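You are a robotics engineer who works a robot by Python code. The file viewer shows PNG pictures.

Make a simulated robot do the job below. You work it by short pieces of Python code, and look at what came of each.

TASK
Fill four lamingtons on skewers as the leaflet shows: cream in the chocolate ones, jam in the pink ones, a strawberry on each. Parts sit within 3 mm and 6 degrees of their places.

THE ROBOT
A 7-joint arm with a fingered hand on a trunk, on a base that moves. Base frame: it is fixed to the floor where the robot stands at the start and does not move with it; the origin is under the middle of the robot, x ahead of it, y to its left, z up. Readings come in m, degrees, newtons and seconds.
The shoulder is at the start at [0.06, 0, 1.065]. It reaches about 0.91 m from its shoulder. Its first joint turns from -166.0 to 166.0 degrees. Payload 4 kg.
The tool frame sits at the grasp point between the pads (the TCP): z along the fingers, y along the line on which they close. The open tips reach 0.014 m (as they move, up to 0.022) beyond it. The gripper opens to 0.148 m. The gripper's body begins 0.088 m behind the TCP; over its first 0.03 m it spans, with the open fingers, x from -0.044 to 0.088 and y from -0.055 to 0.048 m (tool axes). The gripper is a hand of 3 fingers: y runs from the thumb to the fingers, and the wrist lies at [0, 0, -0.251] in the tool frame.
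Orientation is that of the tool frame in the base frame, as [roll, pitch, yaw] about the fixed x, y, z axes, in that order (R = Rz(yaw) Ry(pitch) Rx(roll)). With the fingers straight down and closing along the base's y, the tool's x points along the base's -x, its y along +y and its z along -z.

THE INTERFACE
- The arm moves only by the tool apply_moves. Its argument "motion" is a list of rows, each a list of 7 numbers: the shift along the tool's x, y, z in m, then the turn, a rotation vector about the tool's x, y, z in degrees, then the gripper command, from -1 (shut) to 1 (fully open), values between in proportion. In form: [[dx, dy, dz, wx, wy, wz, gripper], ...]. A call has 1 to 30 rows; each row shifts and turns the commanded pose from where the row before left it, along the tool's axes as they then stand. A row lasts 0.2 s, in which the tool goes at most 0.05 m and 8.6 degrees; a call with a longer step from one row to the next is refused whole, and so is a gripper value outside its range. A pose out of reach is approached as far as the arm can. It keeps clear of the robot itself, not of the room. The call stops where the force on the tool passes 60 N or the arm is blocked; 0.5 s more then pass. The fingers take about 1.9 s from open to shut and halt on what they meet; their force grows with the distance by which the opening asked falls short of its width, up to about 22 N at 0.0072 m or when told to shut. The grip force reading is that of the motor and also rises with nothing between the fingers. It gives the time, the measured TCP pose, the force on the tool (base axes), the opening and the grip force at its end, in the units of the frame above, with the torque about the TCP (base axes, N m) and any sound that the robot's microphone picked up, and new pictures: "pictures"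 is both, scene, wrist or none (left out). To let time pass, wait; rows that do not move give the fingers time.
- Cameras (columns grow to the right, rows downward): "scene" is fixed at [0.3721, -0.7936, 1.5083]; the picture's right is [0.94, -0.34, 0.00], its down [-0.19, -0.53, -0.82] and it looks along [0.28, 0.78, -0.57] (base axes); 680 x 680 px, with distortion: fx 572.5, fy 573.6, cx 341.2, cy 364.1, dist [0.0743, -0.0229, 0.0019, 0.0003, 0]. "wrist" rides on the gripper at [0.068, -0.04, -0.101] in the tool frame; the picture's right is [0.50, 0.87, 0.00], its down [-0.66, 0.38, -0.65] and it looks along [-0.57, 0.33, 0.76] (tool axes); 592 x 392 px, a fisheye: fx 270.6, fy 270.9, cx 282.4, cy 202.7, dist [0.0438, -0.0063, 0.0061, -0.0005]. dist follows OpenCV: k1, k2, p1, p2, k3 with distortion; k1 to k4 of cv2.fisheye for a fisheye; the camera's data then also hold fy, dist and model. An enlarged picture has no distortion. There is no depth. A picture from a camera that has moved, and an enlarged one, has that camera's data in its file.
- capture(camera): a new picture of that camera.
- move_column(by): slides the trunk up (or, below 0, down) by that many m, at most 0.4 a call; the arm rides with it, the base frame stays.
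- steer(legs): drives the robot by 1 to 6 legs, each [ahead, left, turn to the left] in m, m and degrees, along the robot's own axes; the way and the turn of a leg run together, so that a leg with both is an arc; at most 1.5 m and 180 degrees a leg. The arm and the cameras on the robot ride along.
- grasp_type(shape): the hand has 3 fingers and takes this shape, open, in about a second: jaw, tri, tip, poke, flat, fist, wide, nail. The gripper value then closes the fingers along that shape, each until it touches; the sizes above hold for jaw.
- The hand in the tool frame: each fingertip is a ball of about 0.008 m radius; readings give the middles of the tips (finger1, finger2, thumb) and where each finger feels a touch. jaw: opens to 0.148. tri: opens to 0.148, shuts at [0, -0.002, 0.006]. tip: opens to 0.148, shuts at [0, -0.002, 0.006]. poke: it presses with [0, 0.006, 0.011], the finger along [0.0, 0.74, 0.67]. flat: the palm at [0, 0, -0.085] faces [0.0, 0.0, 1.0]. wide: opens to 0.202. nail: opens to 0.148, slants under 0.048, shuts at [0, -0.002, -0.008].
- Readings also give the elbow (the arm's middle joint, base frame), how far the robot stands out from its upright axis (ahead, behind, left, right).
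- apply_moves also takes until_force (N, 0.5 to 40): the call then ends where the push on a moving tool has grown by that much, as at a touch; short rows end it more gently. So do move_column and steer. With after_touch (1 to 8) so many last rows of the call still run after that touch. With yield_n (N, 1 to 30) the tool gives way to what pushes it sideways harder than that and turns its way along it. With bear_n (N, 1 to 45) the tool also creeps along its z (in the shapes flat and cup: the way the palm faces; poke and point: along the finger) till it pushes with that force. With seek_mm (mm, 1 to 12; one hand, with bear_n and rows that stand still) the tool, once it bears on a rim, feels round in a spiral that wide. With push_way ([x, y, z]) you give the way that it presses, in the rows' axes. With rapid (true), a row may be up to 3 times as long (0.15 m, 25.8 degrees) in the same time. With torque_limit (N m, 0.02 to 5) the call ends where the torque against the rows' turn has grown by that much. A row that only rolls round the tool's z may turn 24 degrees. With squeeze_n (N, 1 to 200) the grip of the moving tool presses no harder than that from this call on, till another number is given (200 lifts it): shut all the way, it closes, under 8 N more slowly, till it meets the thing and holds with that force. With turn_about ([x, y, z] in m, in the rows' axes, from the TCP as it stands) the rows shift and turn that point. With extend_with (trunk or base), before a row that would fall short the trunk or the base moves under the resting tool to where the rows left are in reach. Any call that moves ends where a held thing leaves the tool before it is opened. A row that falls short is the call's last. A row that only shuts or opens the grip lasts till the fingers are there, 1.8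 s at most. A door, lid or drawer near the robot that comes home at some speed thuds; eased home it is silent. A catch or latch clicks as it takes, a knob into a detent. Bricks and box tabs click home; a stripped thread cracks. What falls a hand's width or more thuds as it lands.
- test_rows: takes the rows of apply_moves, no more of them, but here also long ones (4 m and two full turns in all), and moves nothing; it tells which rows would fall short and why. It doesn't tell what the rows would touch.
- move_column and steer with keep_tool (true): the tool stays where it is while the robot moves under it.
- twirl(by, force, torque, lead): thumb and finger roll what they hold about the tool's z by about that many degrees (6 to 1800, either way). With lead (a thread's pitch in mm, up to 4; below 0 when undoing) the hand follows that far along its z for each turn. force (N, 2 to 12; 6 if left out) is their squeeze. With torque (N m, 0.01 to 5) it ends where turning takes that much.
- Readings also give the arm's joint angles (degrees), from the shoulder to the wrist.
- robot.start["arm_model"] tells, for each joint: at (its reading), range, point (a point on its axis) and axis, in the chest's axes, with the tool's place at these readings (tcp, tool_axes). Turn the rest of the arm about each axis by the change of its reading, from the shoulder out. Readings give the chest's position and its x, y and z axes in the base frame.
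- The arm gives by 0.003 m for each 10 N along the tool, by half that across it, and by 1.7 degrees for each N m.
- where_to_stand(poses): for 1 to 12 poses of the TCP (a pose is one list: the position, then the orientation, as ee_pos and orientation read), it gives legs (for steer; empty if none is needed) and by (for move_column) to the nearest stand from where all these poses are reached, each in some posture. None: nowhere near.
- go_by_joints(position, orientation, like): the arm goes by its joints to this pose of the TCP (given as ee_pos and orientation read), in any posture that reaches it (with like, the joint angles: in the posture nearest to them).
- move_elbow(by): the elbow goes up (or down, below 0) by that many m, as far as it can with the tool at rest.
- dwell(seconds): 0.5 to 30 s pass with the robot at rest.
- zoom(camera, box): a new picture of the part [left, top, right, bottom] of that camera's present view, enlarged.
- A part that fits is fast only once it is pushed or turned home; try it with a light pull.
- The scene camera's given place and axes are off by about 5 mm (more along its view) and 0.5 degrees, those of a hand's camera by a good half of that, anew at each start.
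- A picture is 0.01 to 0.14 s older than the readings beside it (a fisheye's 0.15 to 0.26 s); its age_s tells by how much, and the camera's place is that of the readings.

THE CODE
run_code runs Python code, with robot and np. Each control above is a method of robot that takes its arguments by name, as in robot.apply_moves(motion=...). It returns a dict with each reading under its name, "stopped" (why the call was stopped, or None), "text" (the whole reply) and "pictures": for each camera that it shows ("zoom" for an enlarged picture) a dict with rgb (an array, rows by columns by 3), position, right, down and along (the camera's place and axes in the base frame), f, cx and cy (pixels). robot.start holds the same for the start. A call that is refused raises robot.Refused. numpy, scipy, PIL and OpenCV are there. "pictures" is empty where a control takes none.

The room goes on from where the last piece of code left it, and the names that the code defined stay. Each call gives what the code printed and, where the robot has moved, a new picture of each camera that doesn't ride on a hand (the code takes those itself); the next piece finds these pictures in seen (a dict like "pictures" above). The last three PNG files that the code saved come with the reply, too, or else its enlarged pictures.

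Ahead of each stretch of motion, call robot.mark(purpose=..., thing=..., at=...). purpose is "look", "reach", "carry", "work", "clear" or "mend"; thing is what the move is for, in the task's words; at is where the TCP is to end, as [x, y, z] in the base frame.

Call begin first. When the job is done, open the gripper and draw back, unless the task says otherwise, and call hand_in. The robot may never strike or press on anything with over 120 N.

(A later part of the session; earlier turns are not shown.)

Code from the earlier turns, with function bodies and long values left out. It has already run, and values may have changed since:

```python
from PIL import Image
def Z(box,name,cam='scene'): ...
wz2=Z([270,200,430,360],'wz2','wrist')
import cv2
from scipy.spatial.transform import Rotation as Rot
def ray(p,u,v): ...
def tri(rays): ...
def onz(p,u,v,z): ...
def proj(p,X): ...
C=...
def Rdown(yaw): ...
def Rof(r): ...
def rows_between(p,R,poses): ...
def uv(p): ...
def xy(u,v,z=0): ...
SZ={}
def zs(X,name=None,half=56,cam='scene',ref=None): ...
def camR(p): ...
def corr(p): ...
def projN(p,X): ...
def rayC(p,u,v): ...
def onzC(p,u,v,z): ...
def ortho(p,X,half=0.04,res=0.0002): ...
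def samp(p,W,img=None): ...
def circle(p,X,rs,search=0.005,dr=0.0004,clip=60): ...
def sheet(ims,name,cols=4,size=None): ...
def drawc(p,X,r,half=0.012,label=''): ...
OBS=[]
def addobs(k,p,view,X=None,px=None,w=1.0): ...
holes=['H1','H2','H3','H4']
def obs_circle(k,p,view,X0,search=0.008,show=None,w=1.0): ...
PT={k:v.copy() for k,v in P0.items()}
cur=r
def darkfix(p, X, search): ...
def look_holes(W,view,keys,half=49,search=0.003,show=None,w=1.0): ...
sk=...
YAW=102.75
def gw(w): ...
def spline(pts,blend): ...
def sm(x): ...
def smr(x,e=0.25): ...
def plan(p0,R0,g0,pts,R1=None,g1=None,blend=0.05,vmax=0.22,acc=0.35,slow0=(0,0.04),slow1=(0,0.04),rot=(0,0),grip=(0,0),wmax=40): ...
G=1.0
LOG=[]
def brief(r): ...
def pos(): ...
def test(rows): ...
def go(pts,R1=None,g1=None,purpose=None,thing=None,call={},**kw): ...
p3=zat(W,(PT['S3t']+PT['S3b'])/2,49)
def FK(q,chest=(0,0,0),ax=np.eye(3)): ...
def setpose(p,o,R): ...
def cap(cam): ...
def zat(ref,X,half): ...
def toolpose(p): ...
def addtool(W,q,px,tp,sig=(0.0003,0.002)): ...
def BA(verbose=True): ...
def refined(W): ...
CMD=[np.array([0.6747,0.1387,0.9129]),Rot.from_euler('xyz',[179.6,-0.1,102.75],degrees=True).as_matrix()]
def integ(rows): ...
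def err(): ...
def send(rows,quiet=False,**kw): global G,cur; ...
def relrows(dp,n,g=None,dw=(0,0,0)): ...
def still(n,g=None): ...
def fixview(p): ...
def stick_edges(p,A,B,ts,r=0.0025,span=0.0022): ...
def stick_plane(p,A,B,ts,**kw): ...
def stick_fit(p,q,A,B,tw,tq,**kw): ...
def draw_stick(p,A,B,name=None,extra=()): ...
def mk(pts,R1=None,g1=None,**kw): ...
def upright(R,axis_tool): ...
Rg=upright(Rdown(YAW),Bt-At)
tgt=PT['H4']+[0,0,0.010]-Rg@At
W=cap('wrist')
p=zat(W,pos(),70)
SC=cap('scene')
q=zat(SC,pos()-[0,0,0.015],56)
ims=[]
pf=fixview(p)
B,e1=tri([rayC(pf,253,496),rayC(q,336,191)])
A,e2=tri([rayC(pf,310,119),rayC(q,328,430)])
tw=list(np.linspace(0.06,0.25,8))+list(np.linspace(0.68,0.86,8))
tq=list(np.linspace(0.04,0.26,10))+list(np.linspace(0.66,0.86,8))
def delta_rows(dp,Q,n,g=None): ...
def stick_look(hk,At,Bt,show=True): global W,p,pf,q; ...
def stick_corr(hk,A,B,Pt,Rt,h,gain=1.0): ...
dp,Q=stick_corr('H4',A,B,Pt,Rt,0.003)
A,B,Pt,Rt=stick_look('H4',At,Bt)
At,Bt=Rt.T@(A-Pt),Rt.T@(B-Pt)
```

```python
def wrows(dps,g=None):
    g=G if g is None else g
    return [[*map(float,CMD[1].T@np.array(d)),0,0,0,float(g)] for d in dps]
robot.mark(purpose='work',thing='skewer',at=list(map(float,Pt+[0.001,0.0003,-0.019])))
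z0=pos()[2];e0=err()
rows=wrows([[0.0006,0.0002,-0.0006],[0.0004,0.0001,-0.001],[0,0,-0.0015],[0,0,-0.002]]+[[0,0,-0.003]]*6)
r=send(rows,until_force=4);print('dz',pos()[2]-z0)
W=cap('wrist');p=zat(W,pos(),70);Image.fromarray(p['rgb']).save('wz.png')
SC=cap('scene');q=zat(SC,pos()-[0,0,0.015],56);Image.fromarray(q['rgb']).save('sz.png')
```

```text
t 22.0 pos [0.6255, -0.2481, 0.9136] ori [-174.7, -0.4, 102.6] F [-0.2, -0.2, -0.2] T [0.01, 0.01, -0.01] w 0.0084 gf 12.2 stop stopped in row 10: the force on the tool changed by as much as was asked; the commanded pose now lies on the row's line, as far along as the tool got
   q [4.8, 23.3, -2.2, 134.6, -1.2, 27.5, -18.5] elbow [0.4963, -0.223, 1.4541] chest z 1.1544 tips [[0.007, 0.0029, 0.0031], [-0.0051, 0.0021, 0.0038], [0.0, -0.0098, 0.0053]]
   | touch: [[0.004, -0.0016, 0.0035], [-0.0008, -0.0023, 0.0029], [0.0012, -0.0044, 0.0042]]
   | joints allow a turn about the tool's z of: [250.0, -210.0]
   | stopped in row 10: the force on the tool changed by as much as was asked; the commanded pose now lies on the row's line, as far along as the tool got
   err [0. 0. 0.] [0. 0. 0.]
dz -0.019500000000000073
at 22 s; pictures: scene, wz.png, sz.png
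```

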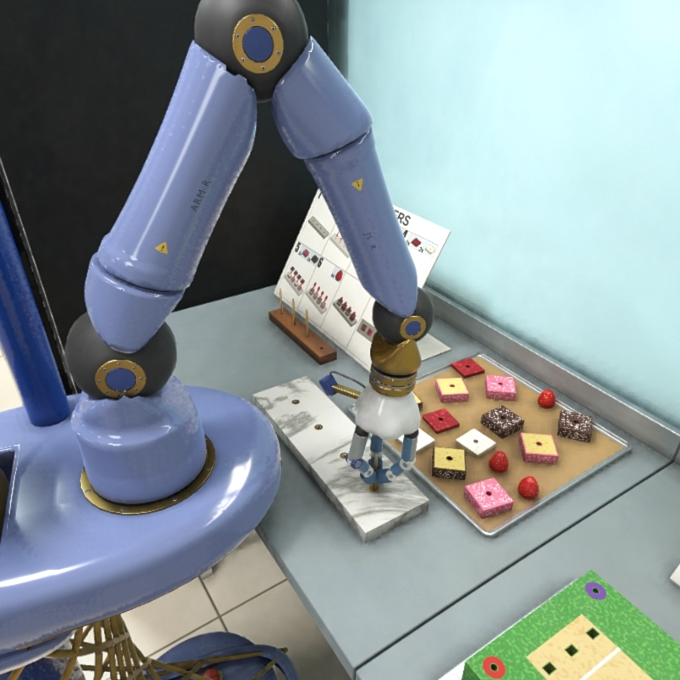

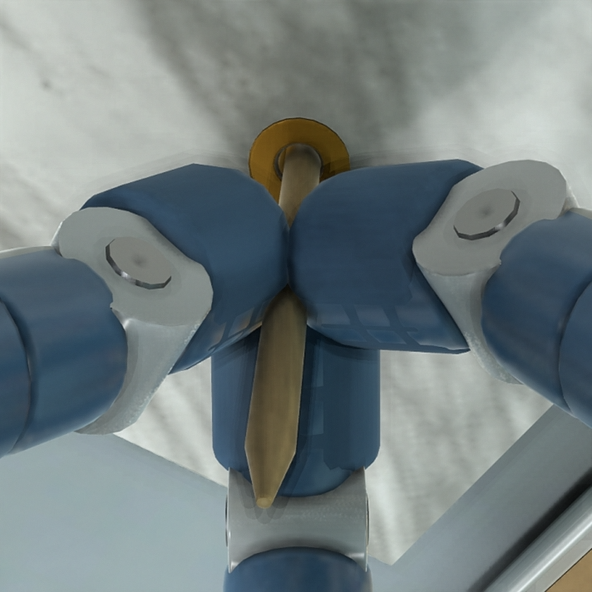

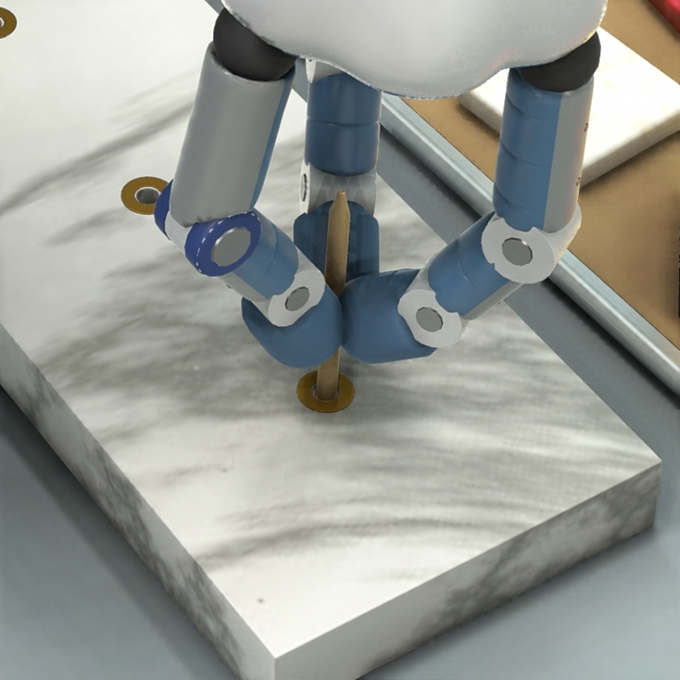

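```python
def tipfind(q,X0,half=14):
    """top end of a skewer in a scene zoom near X0"""
    u,v=projN(q,X0);u=int(round(u));v=int(round(v))
    return cv2.resize(q['rgb'][v-30:v+30,u-30:u+30],None,fx=5,fy=5,interpolation=cv2.INTER_CUBIC),(u-30,v-30)
X0=PT['H4']+[0,0,0.063];im1,o1=tipfind(q,X0);print(projN(q,X0),o1)
z0=pos()[2]
r=send(wrows([[0,0,-0.001]]*6),until_force=9);print('dz',pos()[2]-z0)
SC=cap('scene');q2=zat(SC,pos()-[0,0,0.015],56);im2,o2=tipfind(q2,X0);print(projN(q2,X0),o2)
sheet([im1,im2],'c1')
```

```text
[335.249  197.6279] (305, 168)
t 24.0 pos [0.6271, -0.2476, 0.9118] ori [-174.7, -0.4, 102.6] F [-0.3, 0.0, -0.6] T [0.0, 0.01, 0.0] w 0.0097 gf 11.6 stop stopped in row 6: the force on the tool changed by as much as was asked; the commanded pose now lies on the row's line, as far along as the tool got
   q [4.8, 23.6, -2.2, 134.5, -1.2, 27.3, -18.4] elbow [0.499, -0.2225, 1.4494] chest z 1.1543 tips [[0.0071, 0.0031, 0.004], [-0.0061, 0.0018, 0.0028], [-0.0006, -0.0096, 0.0038]]
   | touch: [[0.0032, -0.0011, 0.004], [-0.0006, -0.0009, 0.0028], [0.0009, -0.0047, 0.0038]]
   | joints allow a turn about the tool's z of: [250.0, -210.0]
   | stopped in row 6: the force on the tool changed by as much as was asked; the commanded pose now lies on the row's line, as far along as the tool got
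   err [0. 0. 0.] [0. 0. 0.]
dz -0.0017999999999999128
[329.149  191.8279] (299, 162)
at 24 s; pictures: scene, c1.png
```

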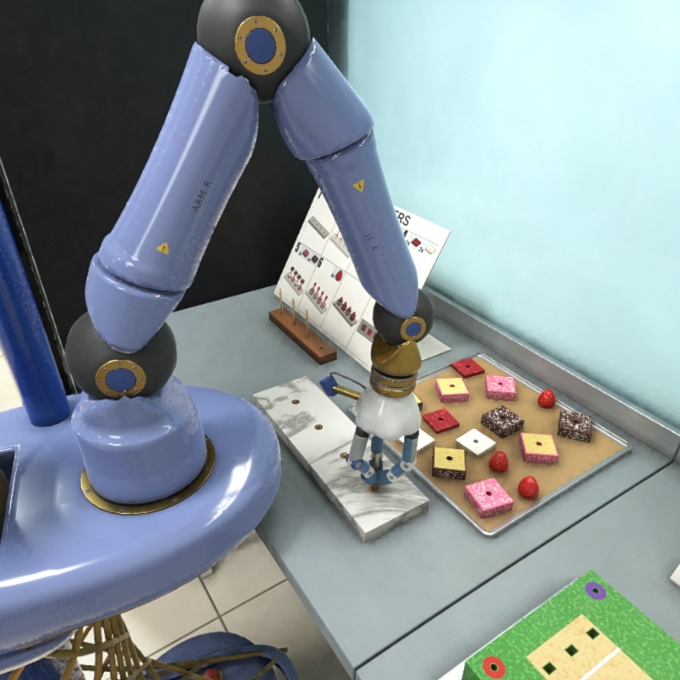

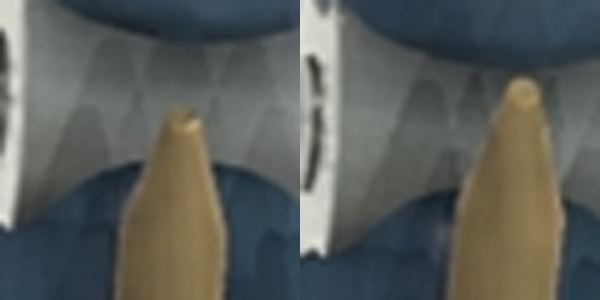

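```python
robot.mark(purpose='clear',thing='skewer',at=list(map(float,pos())))
send(still(1,gw(0.035)))
W=cap('wrist');p=zat(W,pos(),70);Image.fromarray(p['rgb']).save('wz.png')
SC=cap('scene');q=zat(SC,pos()-[0,0,0.005],56);Image.fromarray(q['rgb']).save('sz.png')
```

```text
t 25.6 pos [0.6271, -0.2476, 0.9119] ori [-174.7, -0.4, 102.6] F [0.6, -0.7, -0.5] T [-0.02, -0.01, 0.02] w 0.0343 gf 0.1 stop None
   q [4.8, 23.6, -2.2, 134.5, -1.2, 27.2, -18.4] elbow [0.499, -0.2225, 1.4494] chest z 1.1544 tips [[0.0207, 0.0119, 0.0052], [-0.0221, 0.012, 0.0063], [0.0001, -0.0256, 0.0063]]
   | mean force: [-0.19, -0.08, 0.15]
   | joints allow a turn about the tool's z of: [250.0, -210.0]
   err [0.  0.  0.1] [0. 0. 0.]
at 26 s; pictures: scene, wz.png, sz.png
```

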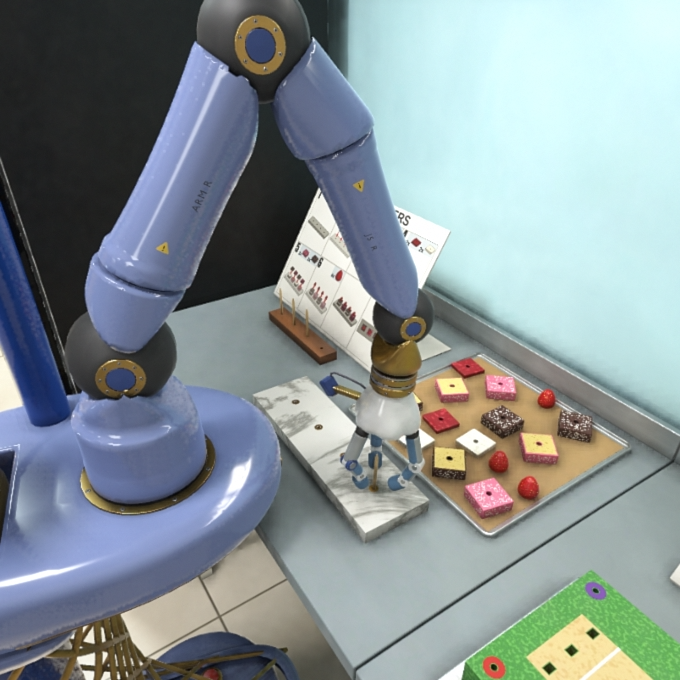

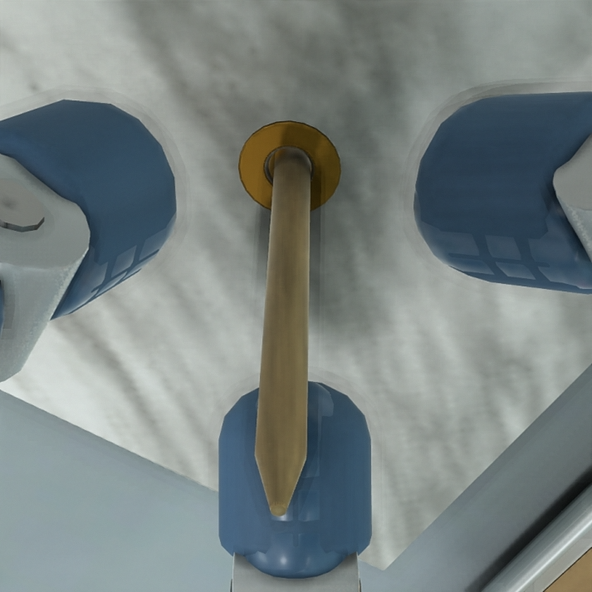

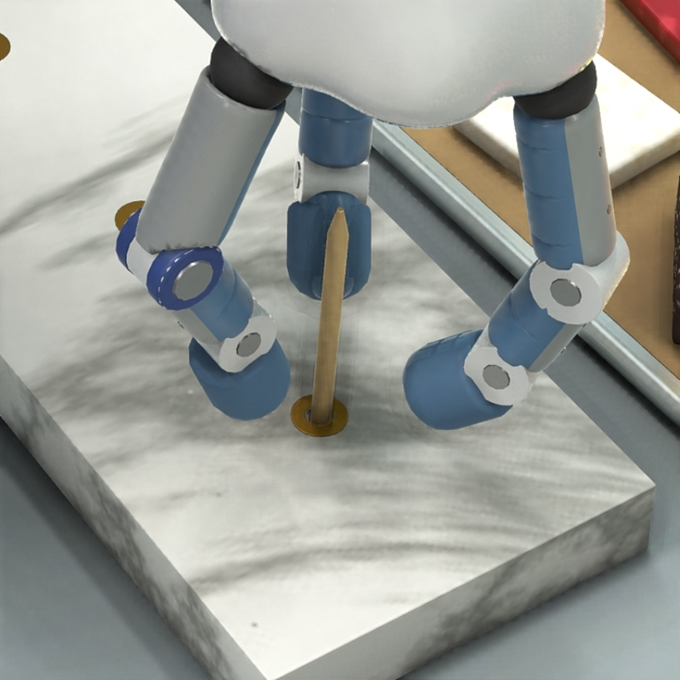

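```python
obs_circle('H4',p,W['view'],PT['H4'],0.002)
PT['K4']=PT['H4']+[0,0,0.064];addobs('K4',p,W['view'],px=(278.5,510));addobs('K4',q,'s',px=(340.5,210))
sd=BA();print(PT['H4'],PT['K4']-PT['H4'],PT['S4t']-PT['S4b'],sd['H4']*1e3,refined(W)[0])
pf=fixview(p)
A,B=stick_fit(pf,q,PT['H4'],PT['K4'],list(np.linspace(0.15,0.8,14)),list(np.linspace(0.1,0.8,14)));print((A-PT['H4'])*1e3,(B-PT['H4'])*1e3)
```

```text
wrist(tool axes) [-1.5495 -0.057  -0.0808] [-0.0087 -0.0358  0.0785] sd [0.6164 0.9723 0.9986] scene [-0.7908  0.5549  5.4009] [ 0.299   0.205  -0.1774]
rms 0.217 [('S4t', 'w0', 1.32), ('S2b', 'w0', 0.76), ('S4b', 'w0', 0.64), ('S1b', 'w0', 0.62)]
[ 0.6225 -0.2484  0.8843] [0.0038 0.0023 0.0635] [ 0.0002 -0.      0.064 ] [0.3403 0.5257 1.3535] [ 0.6275 -0.2477  0.9122]
   stick inliers 0.93 1.0 dia 4.97 5.1
[ 0.5041  0.3031 -0.0353] [ 3.6932  2.3997 63.5122]
at 26 s; pictures: none, as the robot has not moved
```

```python
import re
def send(rows,quiet=False,**kw):
    global cur,G
    for i in range(0,len(rows),30):
        rr=rows[i:i+30];r=robot.apply_moves(motion=rr,**kw);cur=r;LOG.append(r);G=rr[-1][6]
        if r['stopped']:
            m=re.search(r'row (\d+)',r['stopped'])
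            if m and "row's line" in r['stopped']:
                n=int(m.group(1));integ(rr[:n-1]);G=rr[n-1][6];d=CMD[1]@np.array(rr[n-1][:3])
                if np.linalg.norm(d)>1e-9:d/=np.linalg.norm(d);CMD[0]=CMD[0]+d*((pos()-CMD[0])@d)
            else:CMD[0]=pos();CMD[1]=Rof(cur)
            break
        integ(rr)
    if 'bear_n' in kw: CMD[0]=pos()
    if not quiet:brief(r);print('   err',*err())
    return r
p3['view']='w3';addobs('S3t',p3,'w3',px=(361,351));addobs('S3b',p3,'w3',px=(272,252));addobs('S2b',p3,'w3',px=(77,582))
OBS[:]=[o for o in OBS if not(o['k'][0]=='S' and o['view']=='w0' and o['k'] in('S4t','S4b','S3t','S3b','S2b'))]
sd=BA()
for k in ('S3t','S3b','S2t','S2b','S1t','S1b'):print(k,PT[k],uv(PT[k]))
def reach_skewer(s):
    global W,p,q
    tgt=PT[s+'t']*0.4+PT[s+'b']*0.6;tgt[2]=0.9135
    up=CMD[0].copy();up[2]=1.0
    go([up,tgt+[0,0,0.095],tgt],Rdown(YAW),None,'reach','skewer',blend=0.035,rot=(0.06,0.1),slow1=(0.02,0.06))
    print(tgt)
    W=cap('wrist');p=zat(W,pos(),70);SC=cap('scene');q=zat(SC,pos(),56)
    Pt,Rt=toolpose(W);ax=PT[s+'t']-PT[s+'b']
    draw_stick(p,PT[s+'b'],PT[s+'t'],'wz');draw_stick(q,PT[s+'b'],PT[s+'t'],'sz',[Pt-[0,0,0.0063]])
robot.mark(purpose='clear',thing='skewer',at=list(map(float,pos()+[0,0,0.08])))
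reach_skewer('S3')
```

```text
wrist(tool axes) [-1.7553 -0.0641 -0.0287] [-0.0101 -0.0318  0.092 ] sd [0.6161 0.9748 1.0015] scene [-0.865   1.0502  6.1834] [ 0.3276  0.2129 -0.166 ]
rms 7.461 [('S2b', 's', 71.55), ('S1b', 'w0', 0.67), ('S3b', 's', 0.54), ('pBB', 'w0', 0.44)]
S3t [0.6584 0.1957 0.946 ] [0.6854 0.0456]
S3b [0.6583 0.1958 0.882 ] [0.6853 0.0457]
S2t [0.6461 0.2501 0.946 ] [0.6853 0.1014]
S2b [0.671  0.1414 0.8821] [ 0.6856 -0.0102]
S1t [0.633  0.3043 0.946 ] [0.6846 0.1571]
S1b [0.6326 0.3046 0.882 ] [0.6842 0.1574]
18 rows: every row is in reach
t 29.6 pos [0.6584, 0.1961, 0.9126] ori [-179.4, 0.1, 102.8] F [-0.1, -0.6, -0.2] T [0.04, 0.02, 0.04] w 0.0344 gf 0.1 stop None
   q [-43.8, 45.9, 10.2, 89.4, -9.8, 46.2, 45.0] elbow [0.5175, -0.0169, 1.3652] chest z 1.1544 tips [[0.0222, 0.0125, 0.0057], [-0.0224, 0.0128, 0.0054], [0.0001, -0.0256, 0.0063]]
   | joints allow a turn about the tool's z of: [170.0, -250.0]
   err [ 0.0459  0.3111 -0.9   ] [-0.2302  0.563   0.0495]
[0.6584 0.1958 0.9135]
at 30 s; pictures: scene, wz.png, sz.png
```

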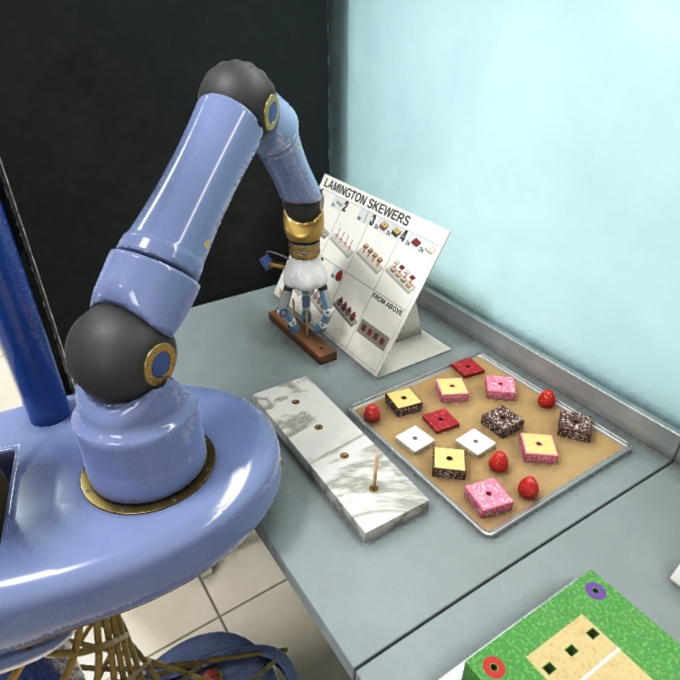

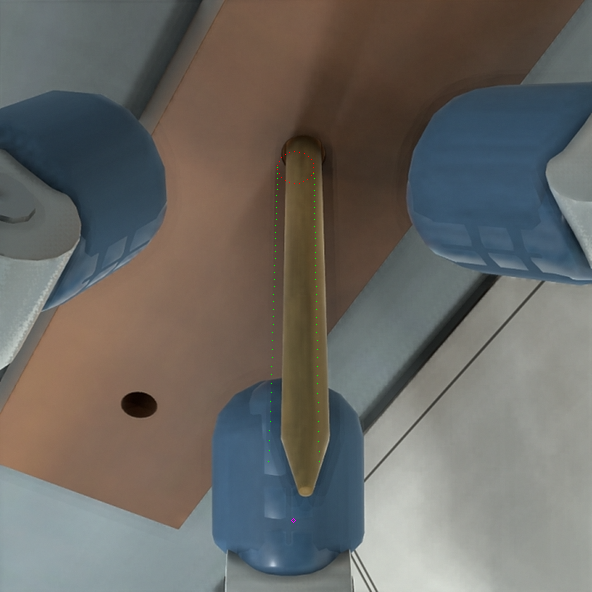

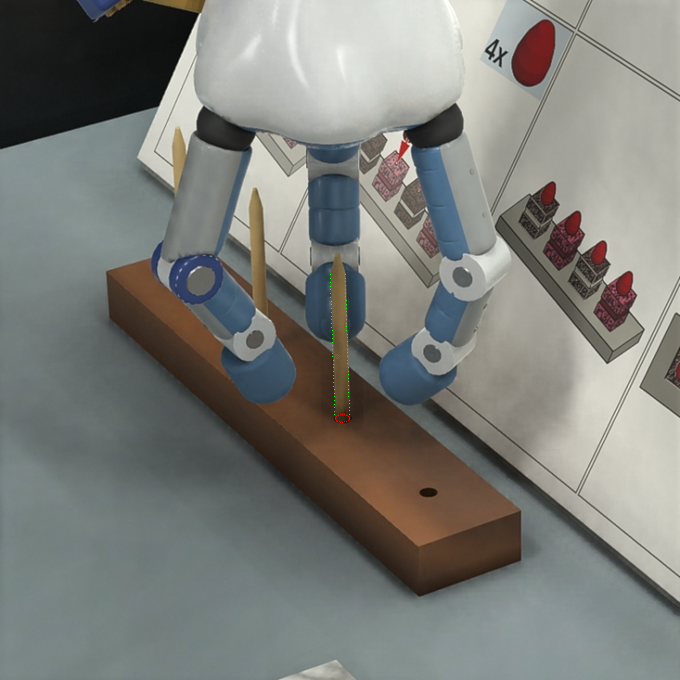

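```python
OBS[:]=[o for o in OBS if not(o['k']=='S2b' and o['view']=='w3')];addobs('S4b',p3,'w3',px=(77,582))
PT['S2b']=PT['S2t']-[0,0,0.064];addobs('S2b',wz2,'w0',px=C['S2b'][3],w=0.1)
v=W['view'];addobs('S3t',p,v,px=(305.5,490));addobs('S3b',p,v,px=(303.5,153));addobs('S4b',p,v,px=(139,404.5))
addtool(W,q,(337,353),np.mean(cur['fingertips'],0))
sd=BA()
def grip_skewer(s):
    Pt,Rt=refined(W);X=PT[s+'t']*0.42+PT[s+'b']*0.58;c=Pt+Rt@np.array([0.0003,-0.0008,0.006]);d=X-c;d[2]=0;print('centre by',d*1e3)
    rows=(relrows(d,3,gw(0.014)) if np.linalg.norm(d)>0.0007 else [])+still(1,-1)
    send(rows,squeeze_n=12)
    robot.mark(purpose='carry',thing='skewer',at=list(map(float,pos()+[0,0,0.04])))
    send(relrows([0,0,0.04],5))
def inhand():
    global W,p,q
    W=cap('wrist');p=zat(W,pos(),70);SC=cap('scene');q=zat(SC,pos()-[0,0,0.015],56)
    Image.fromarray(p['rgb']).save('wz.png');Image.fromarray(q['rgb']).save('sz.png')
grip_skewer('S3');inhand()
```

```text
wrist(tool axes) [-1.3294  0.0154 -0.5854] [-0.0066 -0.0676  0.0721] sd [0.61   0.9001 0.8947] scene [-0.8966 -0.1031  4.6835] [ 0.2663  0.2141 -0.1817]
rms 0.164 [('S2b', 'w0', 0.88), ('S1b', 'w0', 0.63), ('pBB', 'w0', 0.44), ('S1t', 'w0', 0.4)]
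centre by [2.0571 0.5736 0.    ]
t 32.5 pos [0.6598, 0.196, 0.9141] ori [-179.4, 0.1, 102.8] F [-0.1, 0.5, -0.5] T [0.02, 0.01, 0.0] w 0.0031 gf 12.1 stop None
   q [-43.6, 46.1, 10.2, 88.8, -9.8, 46.6, 44.7] elbow [0.518, -0.0181, 1.363] chest z 1.1544 tips [[0.0071, 0.0038, 0.0047], [-0.0053, 0.0027, 0.0051], [-0.0003, -0.0077, 0.0053]]
   | touch: [[0.0032, 0.0008, 0.0049], [-0.0007, 0.0022, 0.0057], [0.0014, -0.0016, 0.0051]]
   | joints allow a turn about the tool's z of: [170.0, -250.0]
   err [-0.6112 -0.3625  0.6   ] [-0.2302  0.563   0.0495]
t 34.0 pos [0.6592, 0.196, 0.9529] ori [-179.4, 0.1, 102.8] F [-0.6, 1.0, 0.8] T [0.0, -0.02, 0.0] w 0.0028 gf 12.5 stop None
   q [-43.1, 42.0, 10.8, 88.4, -8.9, 51.1, 44.1] elbow [0.5109, -0.0289, 1.3822] chest z 1.1544 tips [[0.0071, 0.0038, 0.0047], [-0.0053, 0.0027, 0.0051], [-0.0003, -0.0077, 0.0053]]
   | touch: [[0.0029, 0.0007, 0.0052], [-0.0011, 0.0012, 0.0055], [0.0002, -0.0022, 0.0052]]
   | joints allow a turn about the tool's z of: [170.0, -250.0]
   err [-1.2112 -0.3625 -0.6   ] [-0.2302  0.563   0.0495]
at 34 s; pictures: scene, wz.png, sz.png
```

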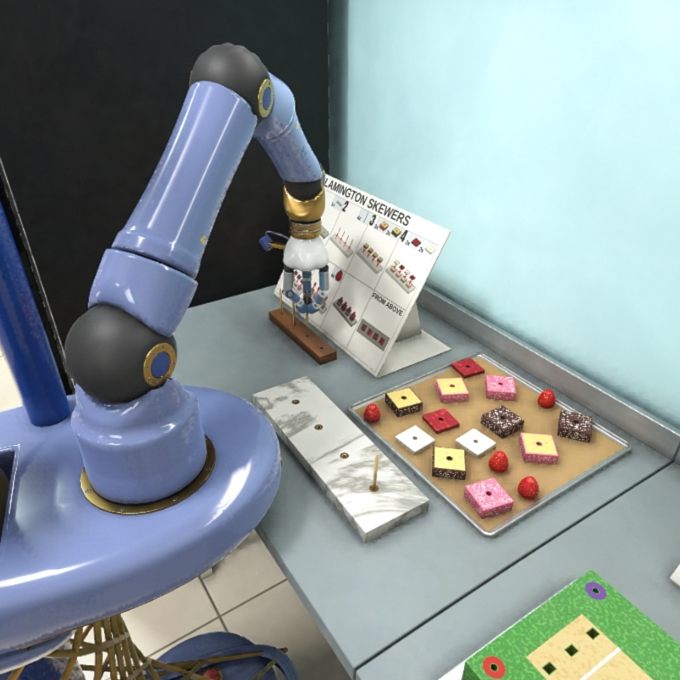

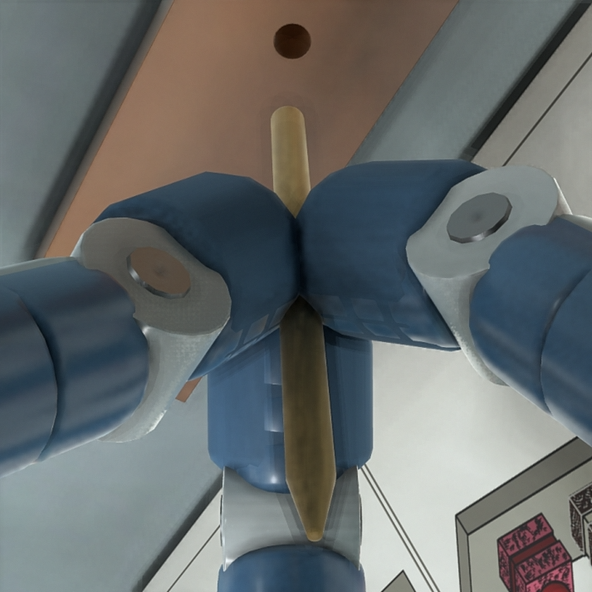

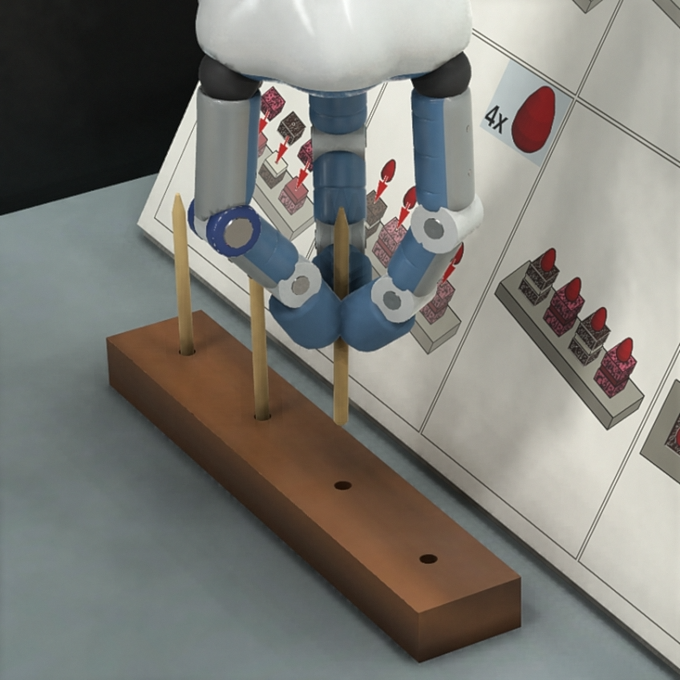

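```python
def stick_inhand(s,wt,wb,qt,qb,hw,hq):
    global At,Bt
    addobs(s+'b',p,W['view'],px=hw);addobs(s+'b',q,'s',px=hq);BA(False);pf=fixview(p)
    B,e1=tri([rayC(pf,*wt),rayC(q,*qt)]);A,e2=tri([rayC(pf,*wb),rayC(q,*qb)]);print('miss',e1*1e3,e2*1e3,'len',np.linalg.norm(B-A))
    A,B=stick_fit(pf,q,A,B,tw,tq);Pt,Rt=refined(W);A=B+(A-B)/np.linalg.norm(A-B)*0.0798
    At,Bt=Rt.T@(A-Pt),Rt.T@(B-Pt);print('tool',At,Bt,'tilt',np.degrees(np.arccos(abs((Bt-At)[2])/0.0798)))
def carry_skewer(hk,h=0.008):
    global A,B,Pt,Rt,At,Bt
    Rg=upright(Rdown(YAW),Bt-At);tgt=PT[hk]+[0,0,h]-Rg@At
    go([CMD[0]+[0,0,0.02],tgt+[0,0,0.04],tgt],Rg,None,'carry','skewer',blend=0.06,slow1=(0.012,0.04),rot=(0.01,0.03))
    A,B,Pt,Rt=stick_look(hk,At,Bt);At,Bt=Rt.T@(A-Pt),Rt.T@(B-Pt);print(At,Bt)
stick_inhand('S3',(314.5,535),(287,120),(342,208),(341,422),(292.5,41),(342.7,485.5))
carry_skewer('H3')
```

```text
miss 0.18642523746453032 0.14959583393971485 len 0.0796118183588407
   stick inliers 1.0 0.83 dia 5.01 5.09
tool [-0.0003 -0.0015  0.0453] [ 0.0005  0.0012 -0.0344] tilt 2.002468372504573
13 rows: every row is in reach
t 37.1 pos [0.6064, -0.171, 0.9393] ori [178.3, -0.3, 102.9] F [0.4, -0.2, -0.4] T [-0.01, 0.02, -0.03] w 0.0037 gf 12.1 stop None
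   q [-3.0, 13.1, 4.1, 144.3, -1.1, 21.0, -4.9] elbow [0.4423, -0.1978, 1.4769] chest z 1.1544 tips [[0.0081, 0.0041, 0.0049], [-0.006, 0.0034, 0.0046], [-0.0003, -0.0077, 0.0053]]
   | touch: [[0.0027, 0.0007, 0.005], [-0.0002, 0.0024, 0.0052], [-0.0005, -0.0027, 0.0044]]
   | joints allow a turn about the tool's z of: [240.0, -230.0]
   err [ 0.7635 -0.7314  1.6139] [-0.3198  0.1498  0.142 ]
   stick inliers 0.94 0.89 dia 4.98 4.83
   end-hole [ 0.697  -1.0339  9.8521] lean [-0.1715  0.3348] TCP [ 0.6061 -0.171   0.9396]
[-0.0004 -0.0012  0.0453] [ 0.0005  0.0011 -0.0344]
at 37 s; pictures: scene, wz.png, sz.png
```

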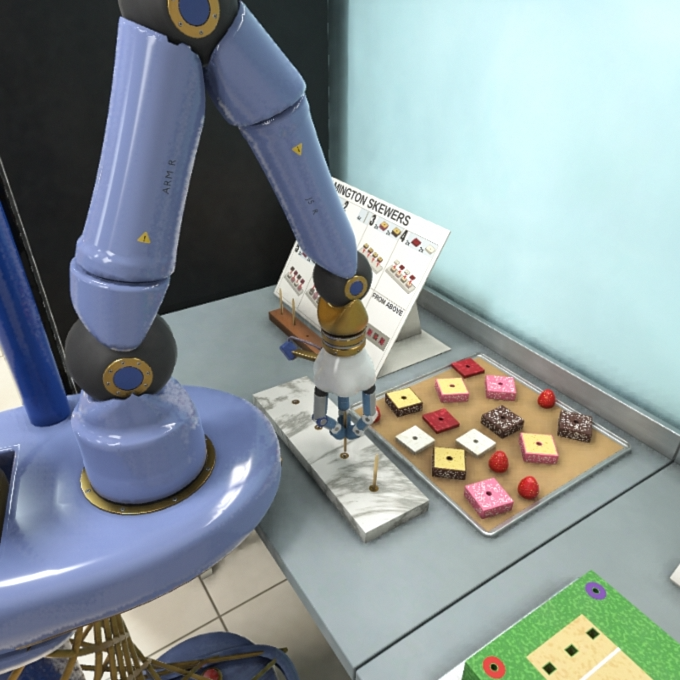

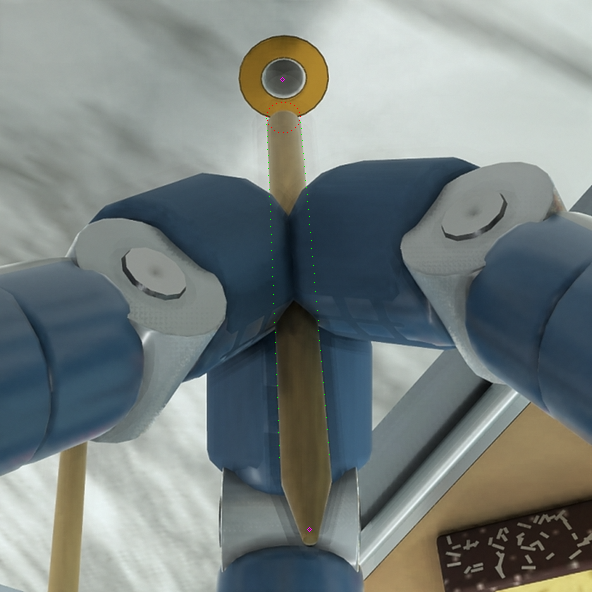

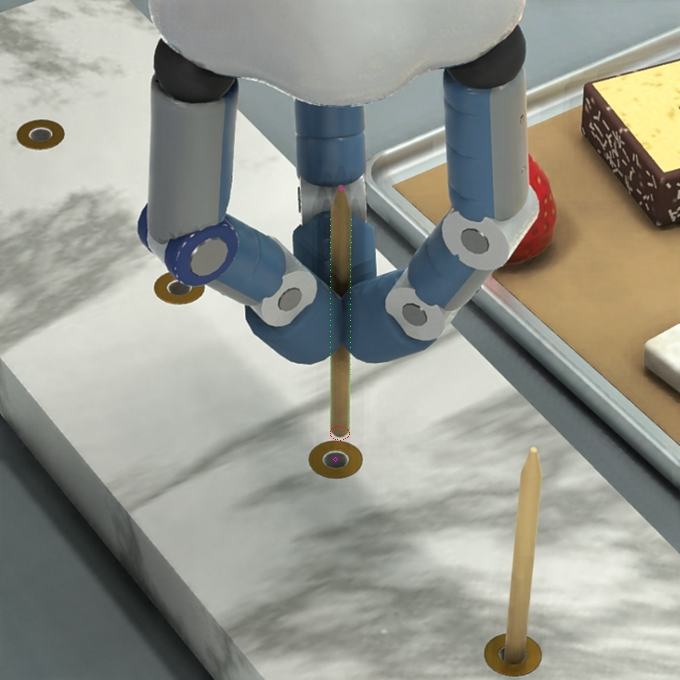

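```python
def insert_skewer(hk):
    global A,B,Pt,Rt,At,Bt
    lean=np.degrees(np.arccos((B-A)[2]/np.linalg.norm(B-A)))
    dp,Q=stick_corr(hk,A,B,Pt,Rt,0.0025,gain=1.0 if lean>1.2 else 0.0)
    robot.mark(purpose='carry',thing='skewer',at=list(map(float,Pt+dp)))
    send(delta_rows(dp,Q,3),quiet=True)
    A,B,Pt,Rt=stick_look(hk,At,Bt);At,Bt=Rt.T@(A-Pt),Rt.T@(B-Pt)
    d=PT[hk]-A;h=-d[2];d[2]=0
    if np.linalg.norm(d)>0.0015:print('too far');return False
    if np.linalg.norm(d)<0.0003:d*=0
    robot.mark(purpose='work',thing='skewer',at=list(map(float,Pt+d-[0,0,h+0.016])))
    z0=pos()[2]
    send(wrows([d*0.6-[0,0,0.0006],d*0.4-[0,0,0.001],[0,0,-0.0015],[0,0,-0.003],[0,0,-0.004],[0,0,-0.004]]+[[0,0,-0.0025]]*4),until_force=4)
    print('depth',(z0-pos()[2]-h)*1e3)
    return z0-pos()[2]-h>0.014
ok=insert_skewer('H3');print(ok)
W=cap('wrist');p=zat(W,pos(),70);Image.fromarray(p['rgb']).save('wz.png')
SC=cap('scene');q=zat(SC,pos()-[0,0,0.005],56);Image.fromarray(q['rgb']).save('sz.png')
```

```text
stick inliers 1.0 0.89 dia 4.98 4.86
   end-hole [0.0498 0.8359 1.5174] lean [-0.0921  0.3842] TCP [ 0.6054 -0.1692  0.931 ]
t 40.6 pos [0.6034, -0.169, 0.9126] ori [178.3, -0.3, 102.9] F [0.1, -0.2, 0.9] T [-0.02, 0.04, -0.02] w 0.0034 gf 12.8 stop stopped in row 10: the force on the tool changed by as much as was asked; the commanded pose now lies on the row's line, as far along as the tool got
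   q [-4.0, 18.4, 3.3, 144.8, -2.0, 15.2, -3.8] elbow [0.473, -0.1941, 1.4623] chest z 1.1544 tips [[0.0077, 0.0049, 0.0058], [-0.006, 0.0034, 0.0046], [-0.0003, -0.0077, 0.0053]]
   | touch: [[0.0037, 0.0016, 0.005], [-0.0016, 0.002, 0.0049], [-0.0002, -0.0025, 0.0049]]
   | joints allow a turn about the tool's z of: [240.0, -230.0]
   | stopped in row 10: the force on the tool changed by as much as was asked; the commanded pose now lies on the row's line, as far along as the tool got
   err [-1.4898  1.0707  0.    ] [-0.3198  0.1498  0.142 ]
depth 16.182619932976095
True
at 41 s; pictures: scene, wz.png, sz.png
```

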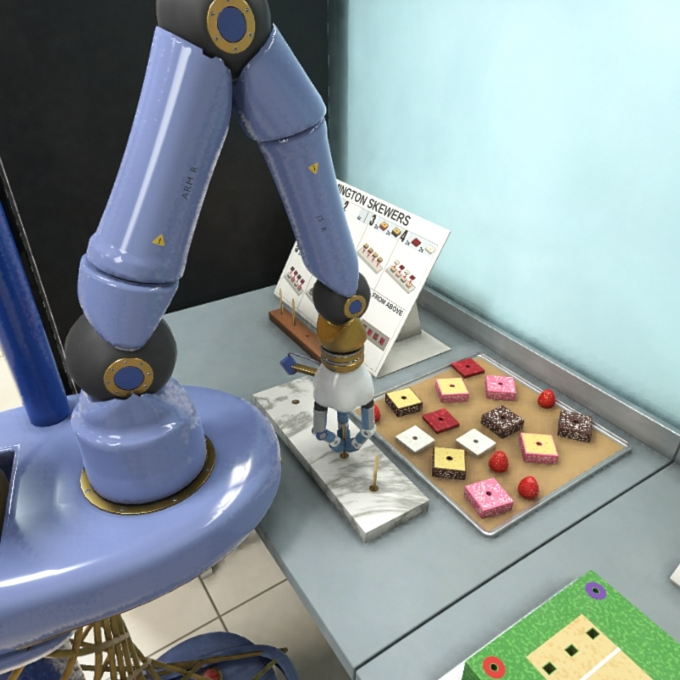

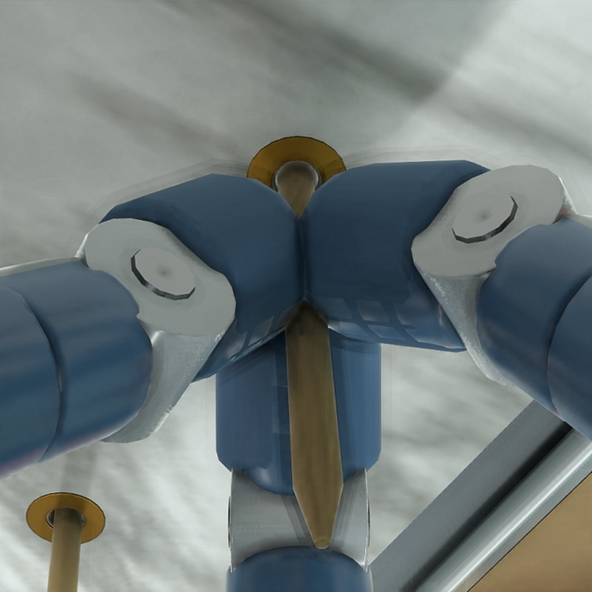

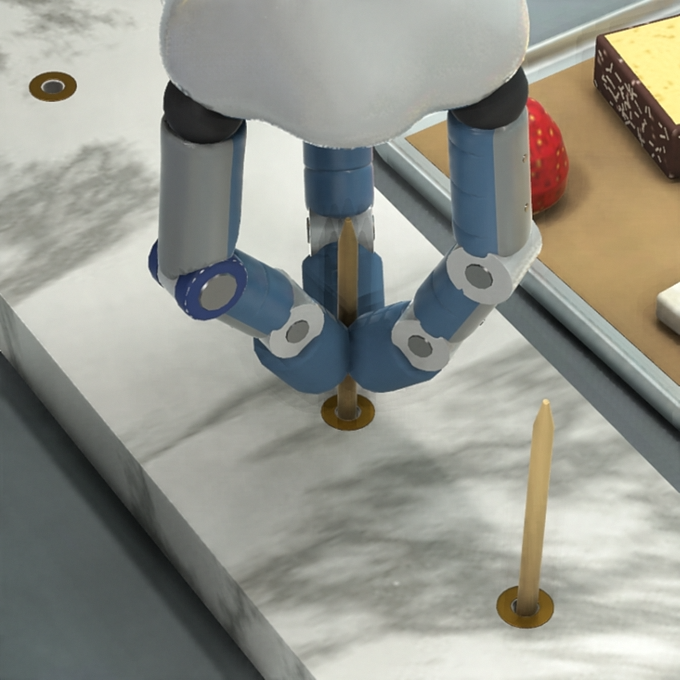

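```python
def predict_rack():
    d=PT['S3b']-PT['S4b'];d[2]=0
    for s,n in (('S2',1),('S1',2)):
        b=onzC(SZ['S'],*sk[s+'b'],PT['S3b'][2]);t=onzC(SZ['S'],*sk[s+'t'],PT['S3t'][2]);l=PT['S3b']+d*n;print(s,b,t,l,PT[s+'b'])
        PT[s+'b']=l;PT[s+'t']=l+[0,0,0.064]
predict_rack()
def release(thing,w):
    robot.mark(purpose='clear',thing=thing,at=list(map(float,pos()+[0,0,0.08])))
    send(still(1,gw(w)),quiet=True)
release('skewer',0.035)
reach_skewer('S2')
```

```text
S2 [0.6458 0.2508 0.8812] [0.6461 0.251  0.9455] [0.6456 0.251  0.8812] [0.6458 0.2509 0.8812]
S1 [0.6327 0.3055 0.8812] [0.633  0.305  0.9455] [0.6326 0.3058 0.8812] [0.6327 0.3057 0.8812]
17 rows: every row is in reach
t 45.8 pos [0.6448, 0.2527, 0.912] ori [-179.6, 0.3, 102.7] F [0.6, 0.5, -0.4] T [0.0, -0.03, -0.02] w 0.0348 gf 0.0 stop None
   q [-47.1, 51.6, 13.5, 78.5, -13.4, 51.9, 51.5] elbow [0.5169, 0.0097, 1.3383] chest z 1.1544 tips [[0.0209, 0.0128, 0.0048], [-0.0216, 0.0128, 0.0065], [0.0004, -0.0249, 0.0058]]
   | joints allow a turn about the tool's z of: [160.0, -250.0]
   err [-0.8158  1.6607 -1.5   ] [-0.3807  0.3241 -0.051 ]
[0.6456 0.251  0.9135]
at 46 s; pictures: scene, wz.png, sz.png
```

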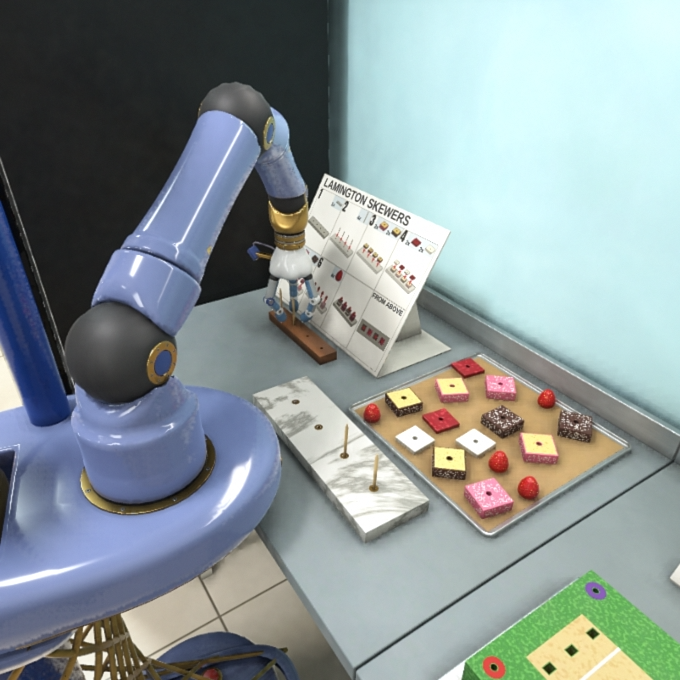

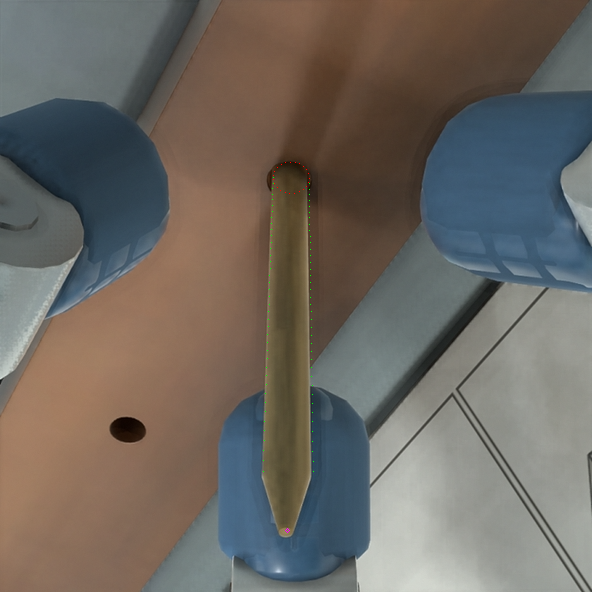

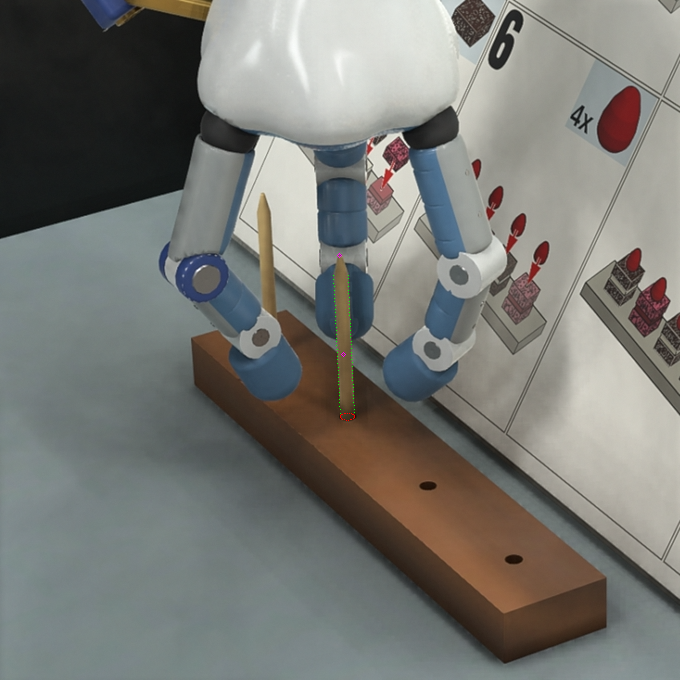

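```python
v=W['view'];addobs('S2t',p,v,px=(285.5,531));addobs('S2b',p,v,px=(289,181));addobs('S3b',p,v,px=(127.5,429.5));addobs('S3b',q,'s',px=(428,485.5))
OBS[:]=[o for o in OBS if not(o['k'][:2]=='S2' and o['view']=='w0')]
addtool(W,q,(343,352),np.mean(cur['fingertips'],0),sig=(0.0005,0.002))
sd=BA()
grip_skewer('S2');inhand()
```

```text
wrist(tool axes) [-1.2529  0.1504 -0.3585] [-0.0094 -0.0793  0.0741] sd [0.5618 0.8001 0.7901] scene [-1.0956  0.0842  4.9638] [ 0.2692  0.2229 -0.1831]
rms 0.135 [('S1b', 'w0', 0.62), ('pBB', 'w0', 0.45), ('S1t', 'w0', 0.44), ('cTB', 'w0', 0.35)]
centre by [ 1.2476 -2.1078  0.    ]
t 48.4 pos [0.6479, 0.2495, 0.9117] ori [-179.6, 0.3, 102.7] F [0.0, -0.3, 0.7] T [0.0, 0.03, 0.01] w 0.0098 gf 11.9 stop None
   q [-46.8, 51.3, 13.5, 78.9, -13.4, 51.7, 51.2] elbow [0.5181, 0.0083, 1.3374] chest z 1.1544 tips [[0.0067, 0.0044, 0.0027], [-0.0055, 0.0035, 0.0022], [-0.0005, -0.0085, 0.0043]]
   | touch: [[0.0022, 0.001, 0.0029], [-0.0017, 0.0006, 0.0028], [0.0002, -0.0026, 0.0039]]
   | joints allow a turn about the tool's z of: [160.0, -250.0]
   err [ 1.0365  0.5686 -1.8   ] [-0.3807  0.3241 -0.051 ]
t 49.7 pos [0.6476, 0.2497, 0.9525] ori [-179.7, 0.2, 102.7] F [-0.6, 0.1, 0.2] T [-0.05, -0.01, -0.01] w 0.0088 gf 12.2 stop None
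   q [-46.4, 47.5, 14.1, 78.2, -12.5, 56.1, 50.5] elbow [0.5094, -0.0049, 1.3561] chest z 1.1544 tips [[0.0057, 0.004, 0.0037], [-0.0056, 0.0033, 0.0044], [-0.0005, -0.0085, 0.0043]]
   | touch: [[0.0024, 0.001, 0.0044], [-0.0014, 0.0006, 0.0034], [0.0007, -0.0036, 0.0042]]
   | joints allow a turn about the tool's z of: [160.0, -250.0]
   err [ 0.7365  0.7686 -1.    ] [-0.2612  0.2486 -0.0505]
at 50 s; pictures: scene, wz.png, sz.png
```

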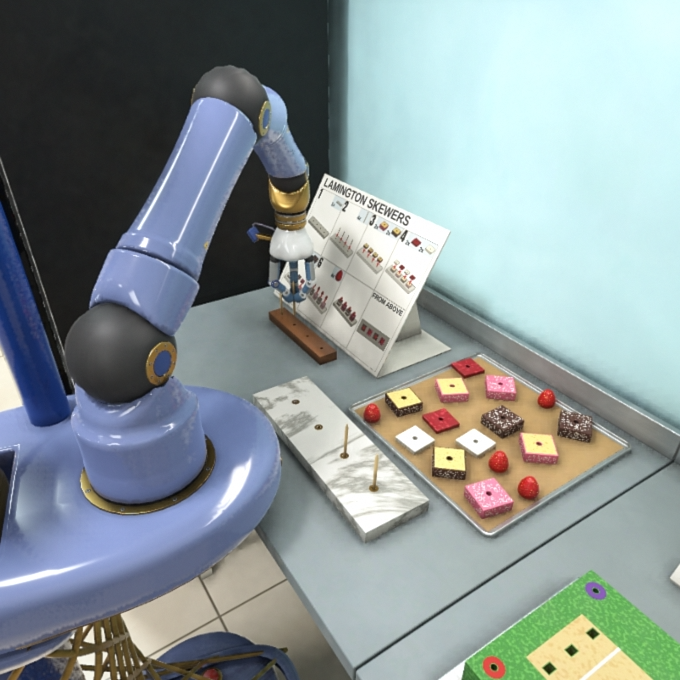

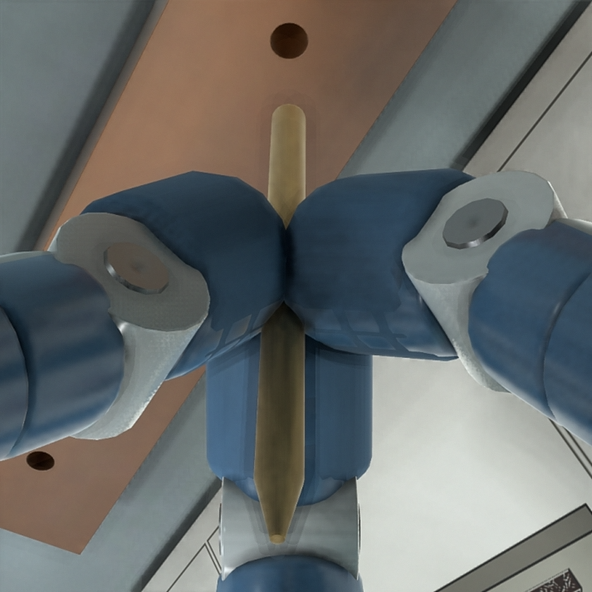

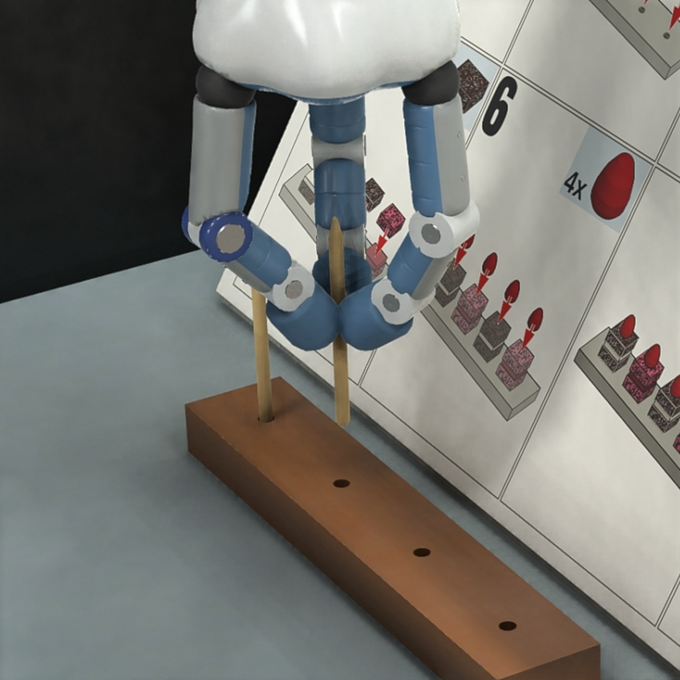

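```python
stick_inhand('S2',(277,539),(288,118),(335,218),(343.5,423),(289,40.5),(341.3,483.5))
carry_skewer('H2')
```

```text
miss 0.1441978410995785 0.28726241532083163 len 0.08018734418678831
   stick inliers 1.0 0.78 dia 5.16 5.04
tool [-0.001   0.0001  0.0464] [-0.0026 -0.0004 -0.0333] tilt 1.2159480734692707
13 rows: every row is in reach
t 52.6 pos [0.5868, -0.0899, 0.939] ori [-179.4, 1.4, 102.6] F [0.7, -0.5, -0.4] T [0.01, 0.01, 0.01] w 0.0085 gf 12.2 stop None
   q [-15.9, 15.2, 9.9, 141.2, -8.7, 25.0, 20.8] elbow [0.4491, -0.1657, 1.4728] chest z 1.1544 tips [[0.0066, 0.0028, 0.0033], [-0.0065, 0.0034, 0.002], [-0.0005, -0.0085, 0.0043]]
   | touch: [[0.0019, 0.0004, 0.0038], [-0.0033, -0.0004, 0.0036], [0.0, -0.0035, 0.0036]]
   | joints allow a turn about the tool's z of: [220.0, -250.0]
   err [-1.8928  0.0237  0.4301] [-0.2851  0.1859 -0.1591]
   stick inliers 0.94 1.0 dia 5.04 4.83
   end-hole [-1.0308 -0.4386 10.9913] lean [-1.3592  0.3527] TCP [ 0.5882 -0.0909  0.941 ]
[0.0001 0.     0.0464] [-0.0008 -0.0026 -0.0333]
at 53 s; pictures: scene, wz.png, sz.png
```

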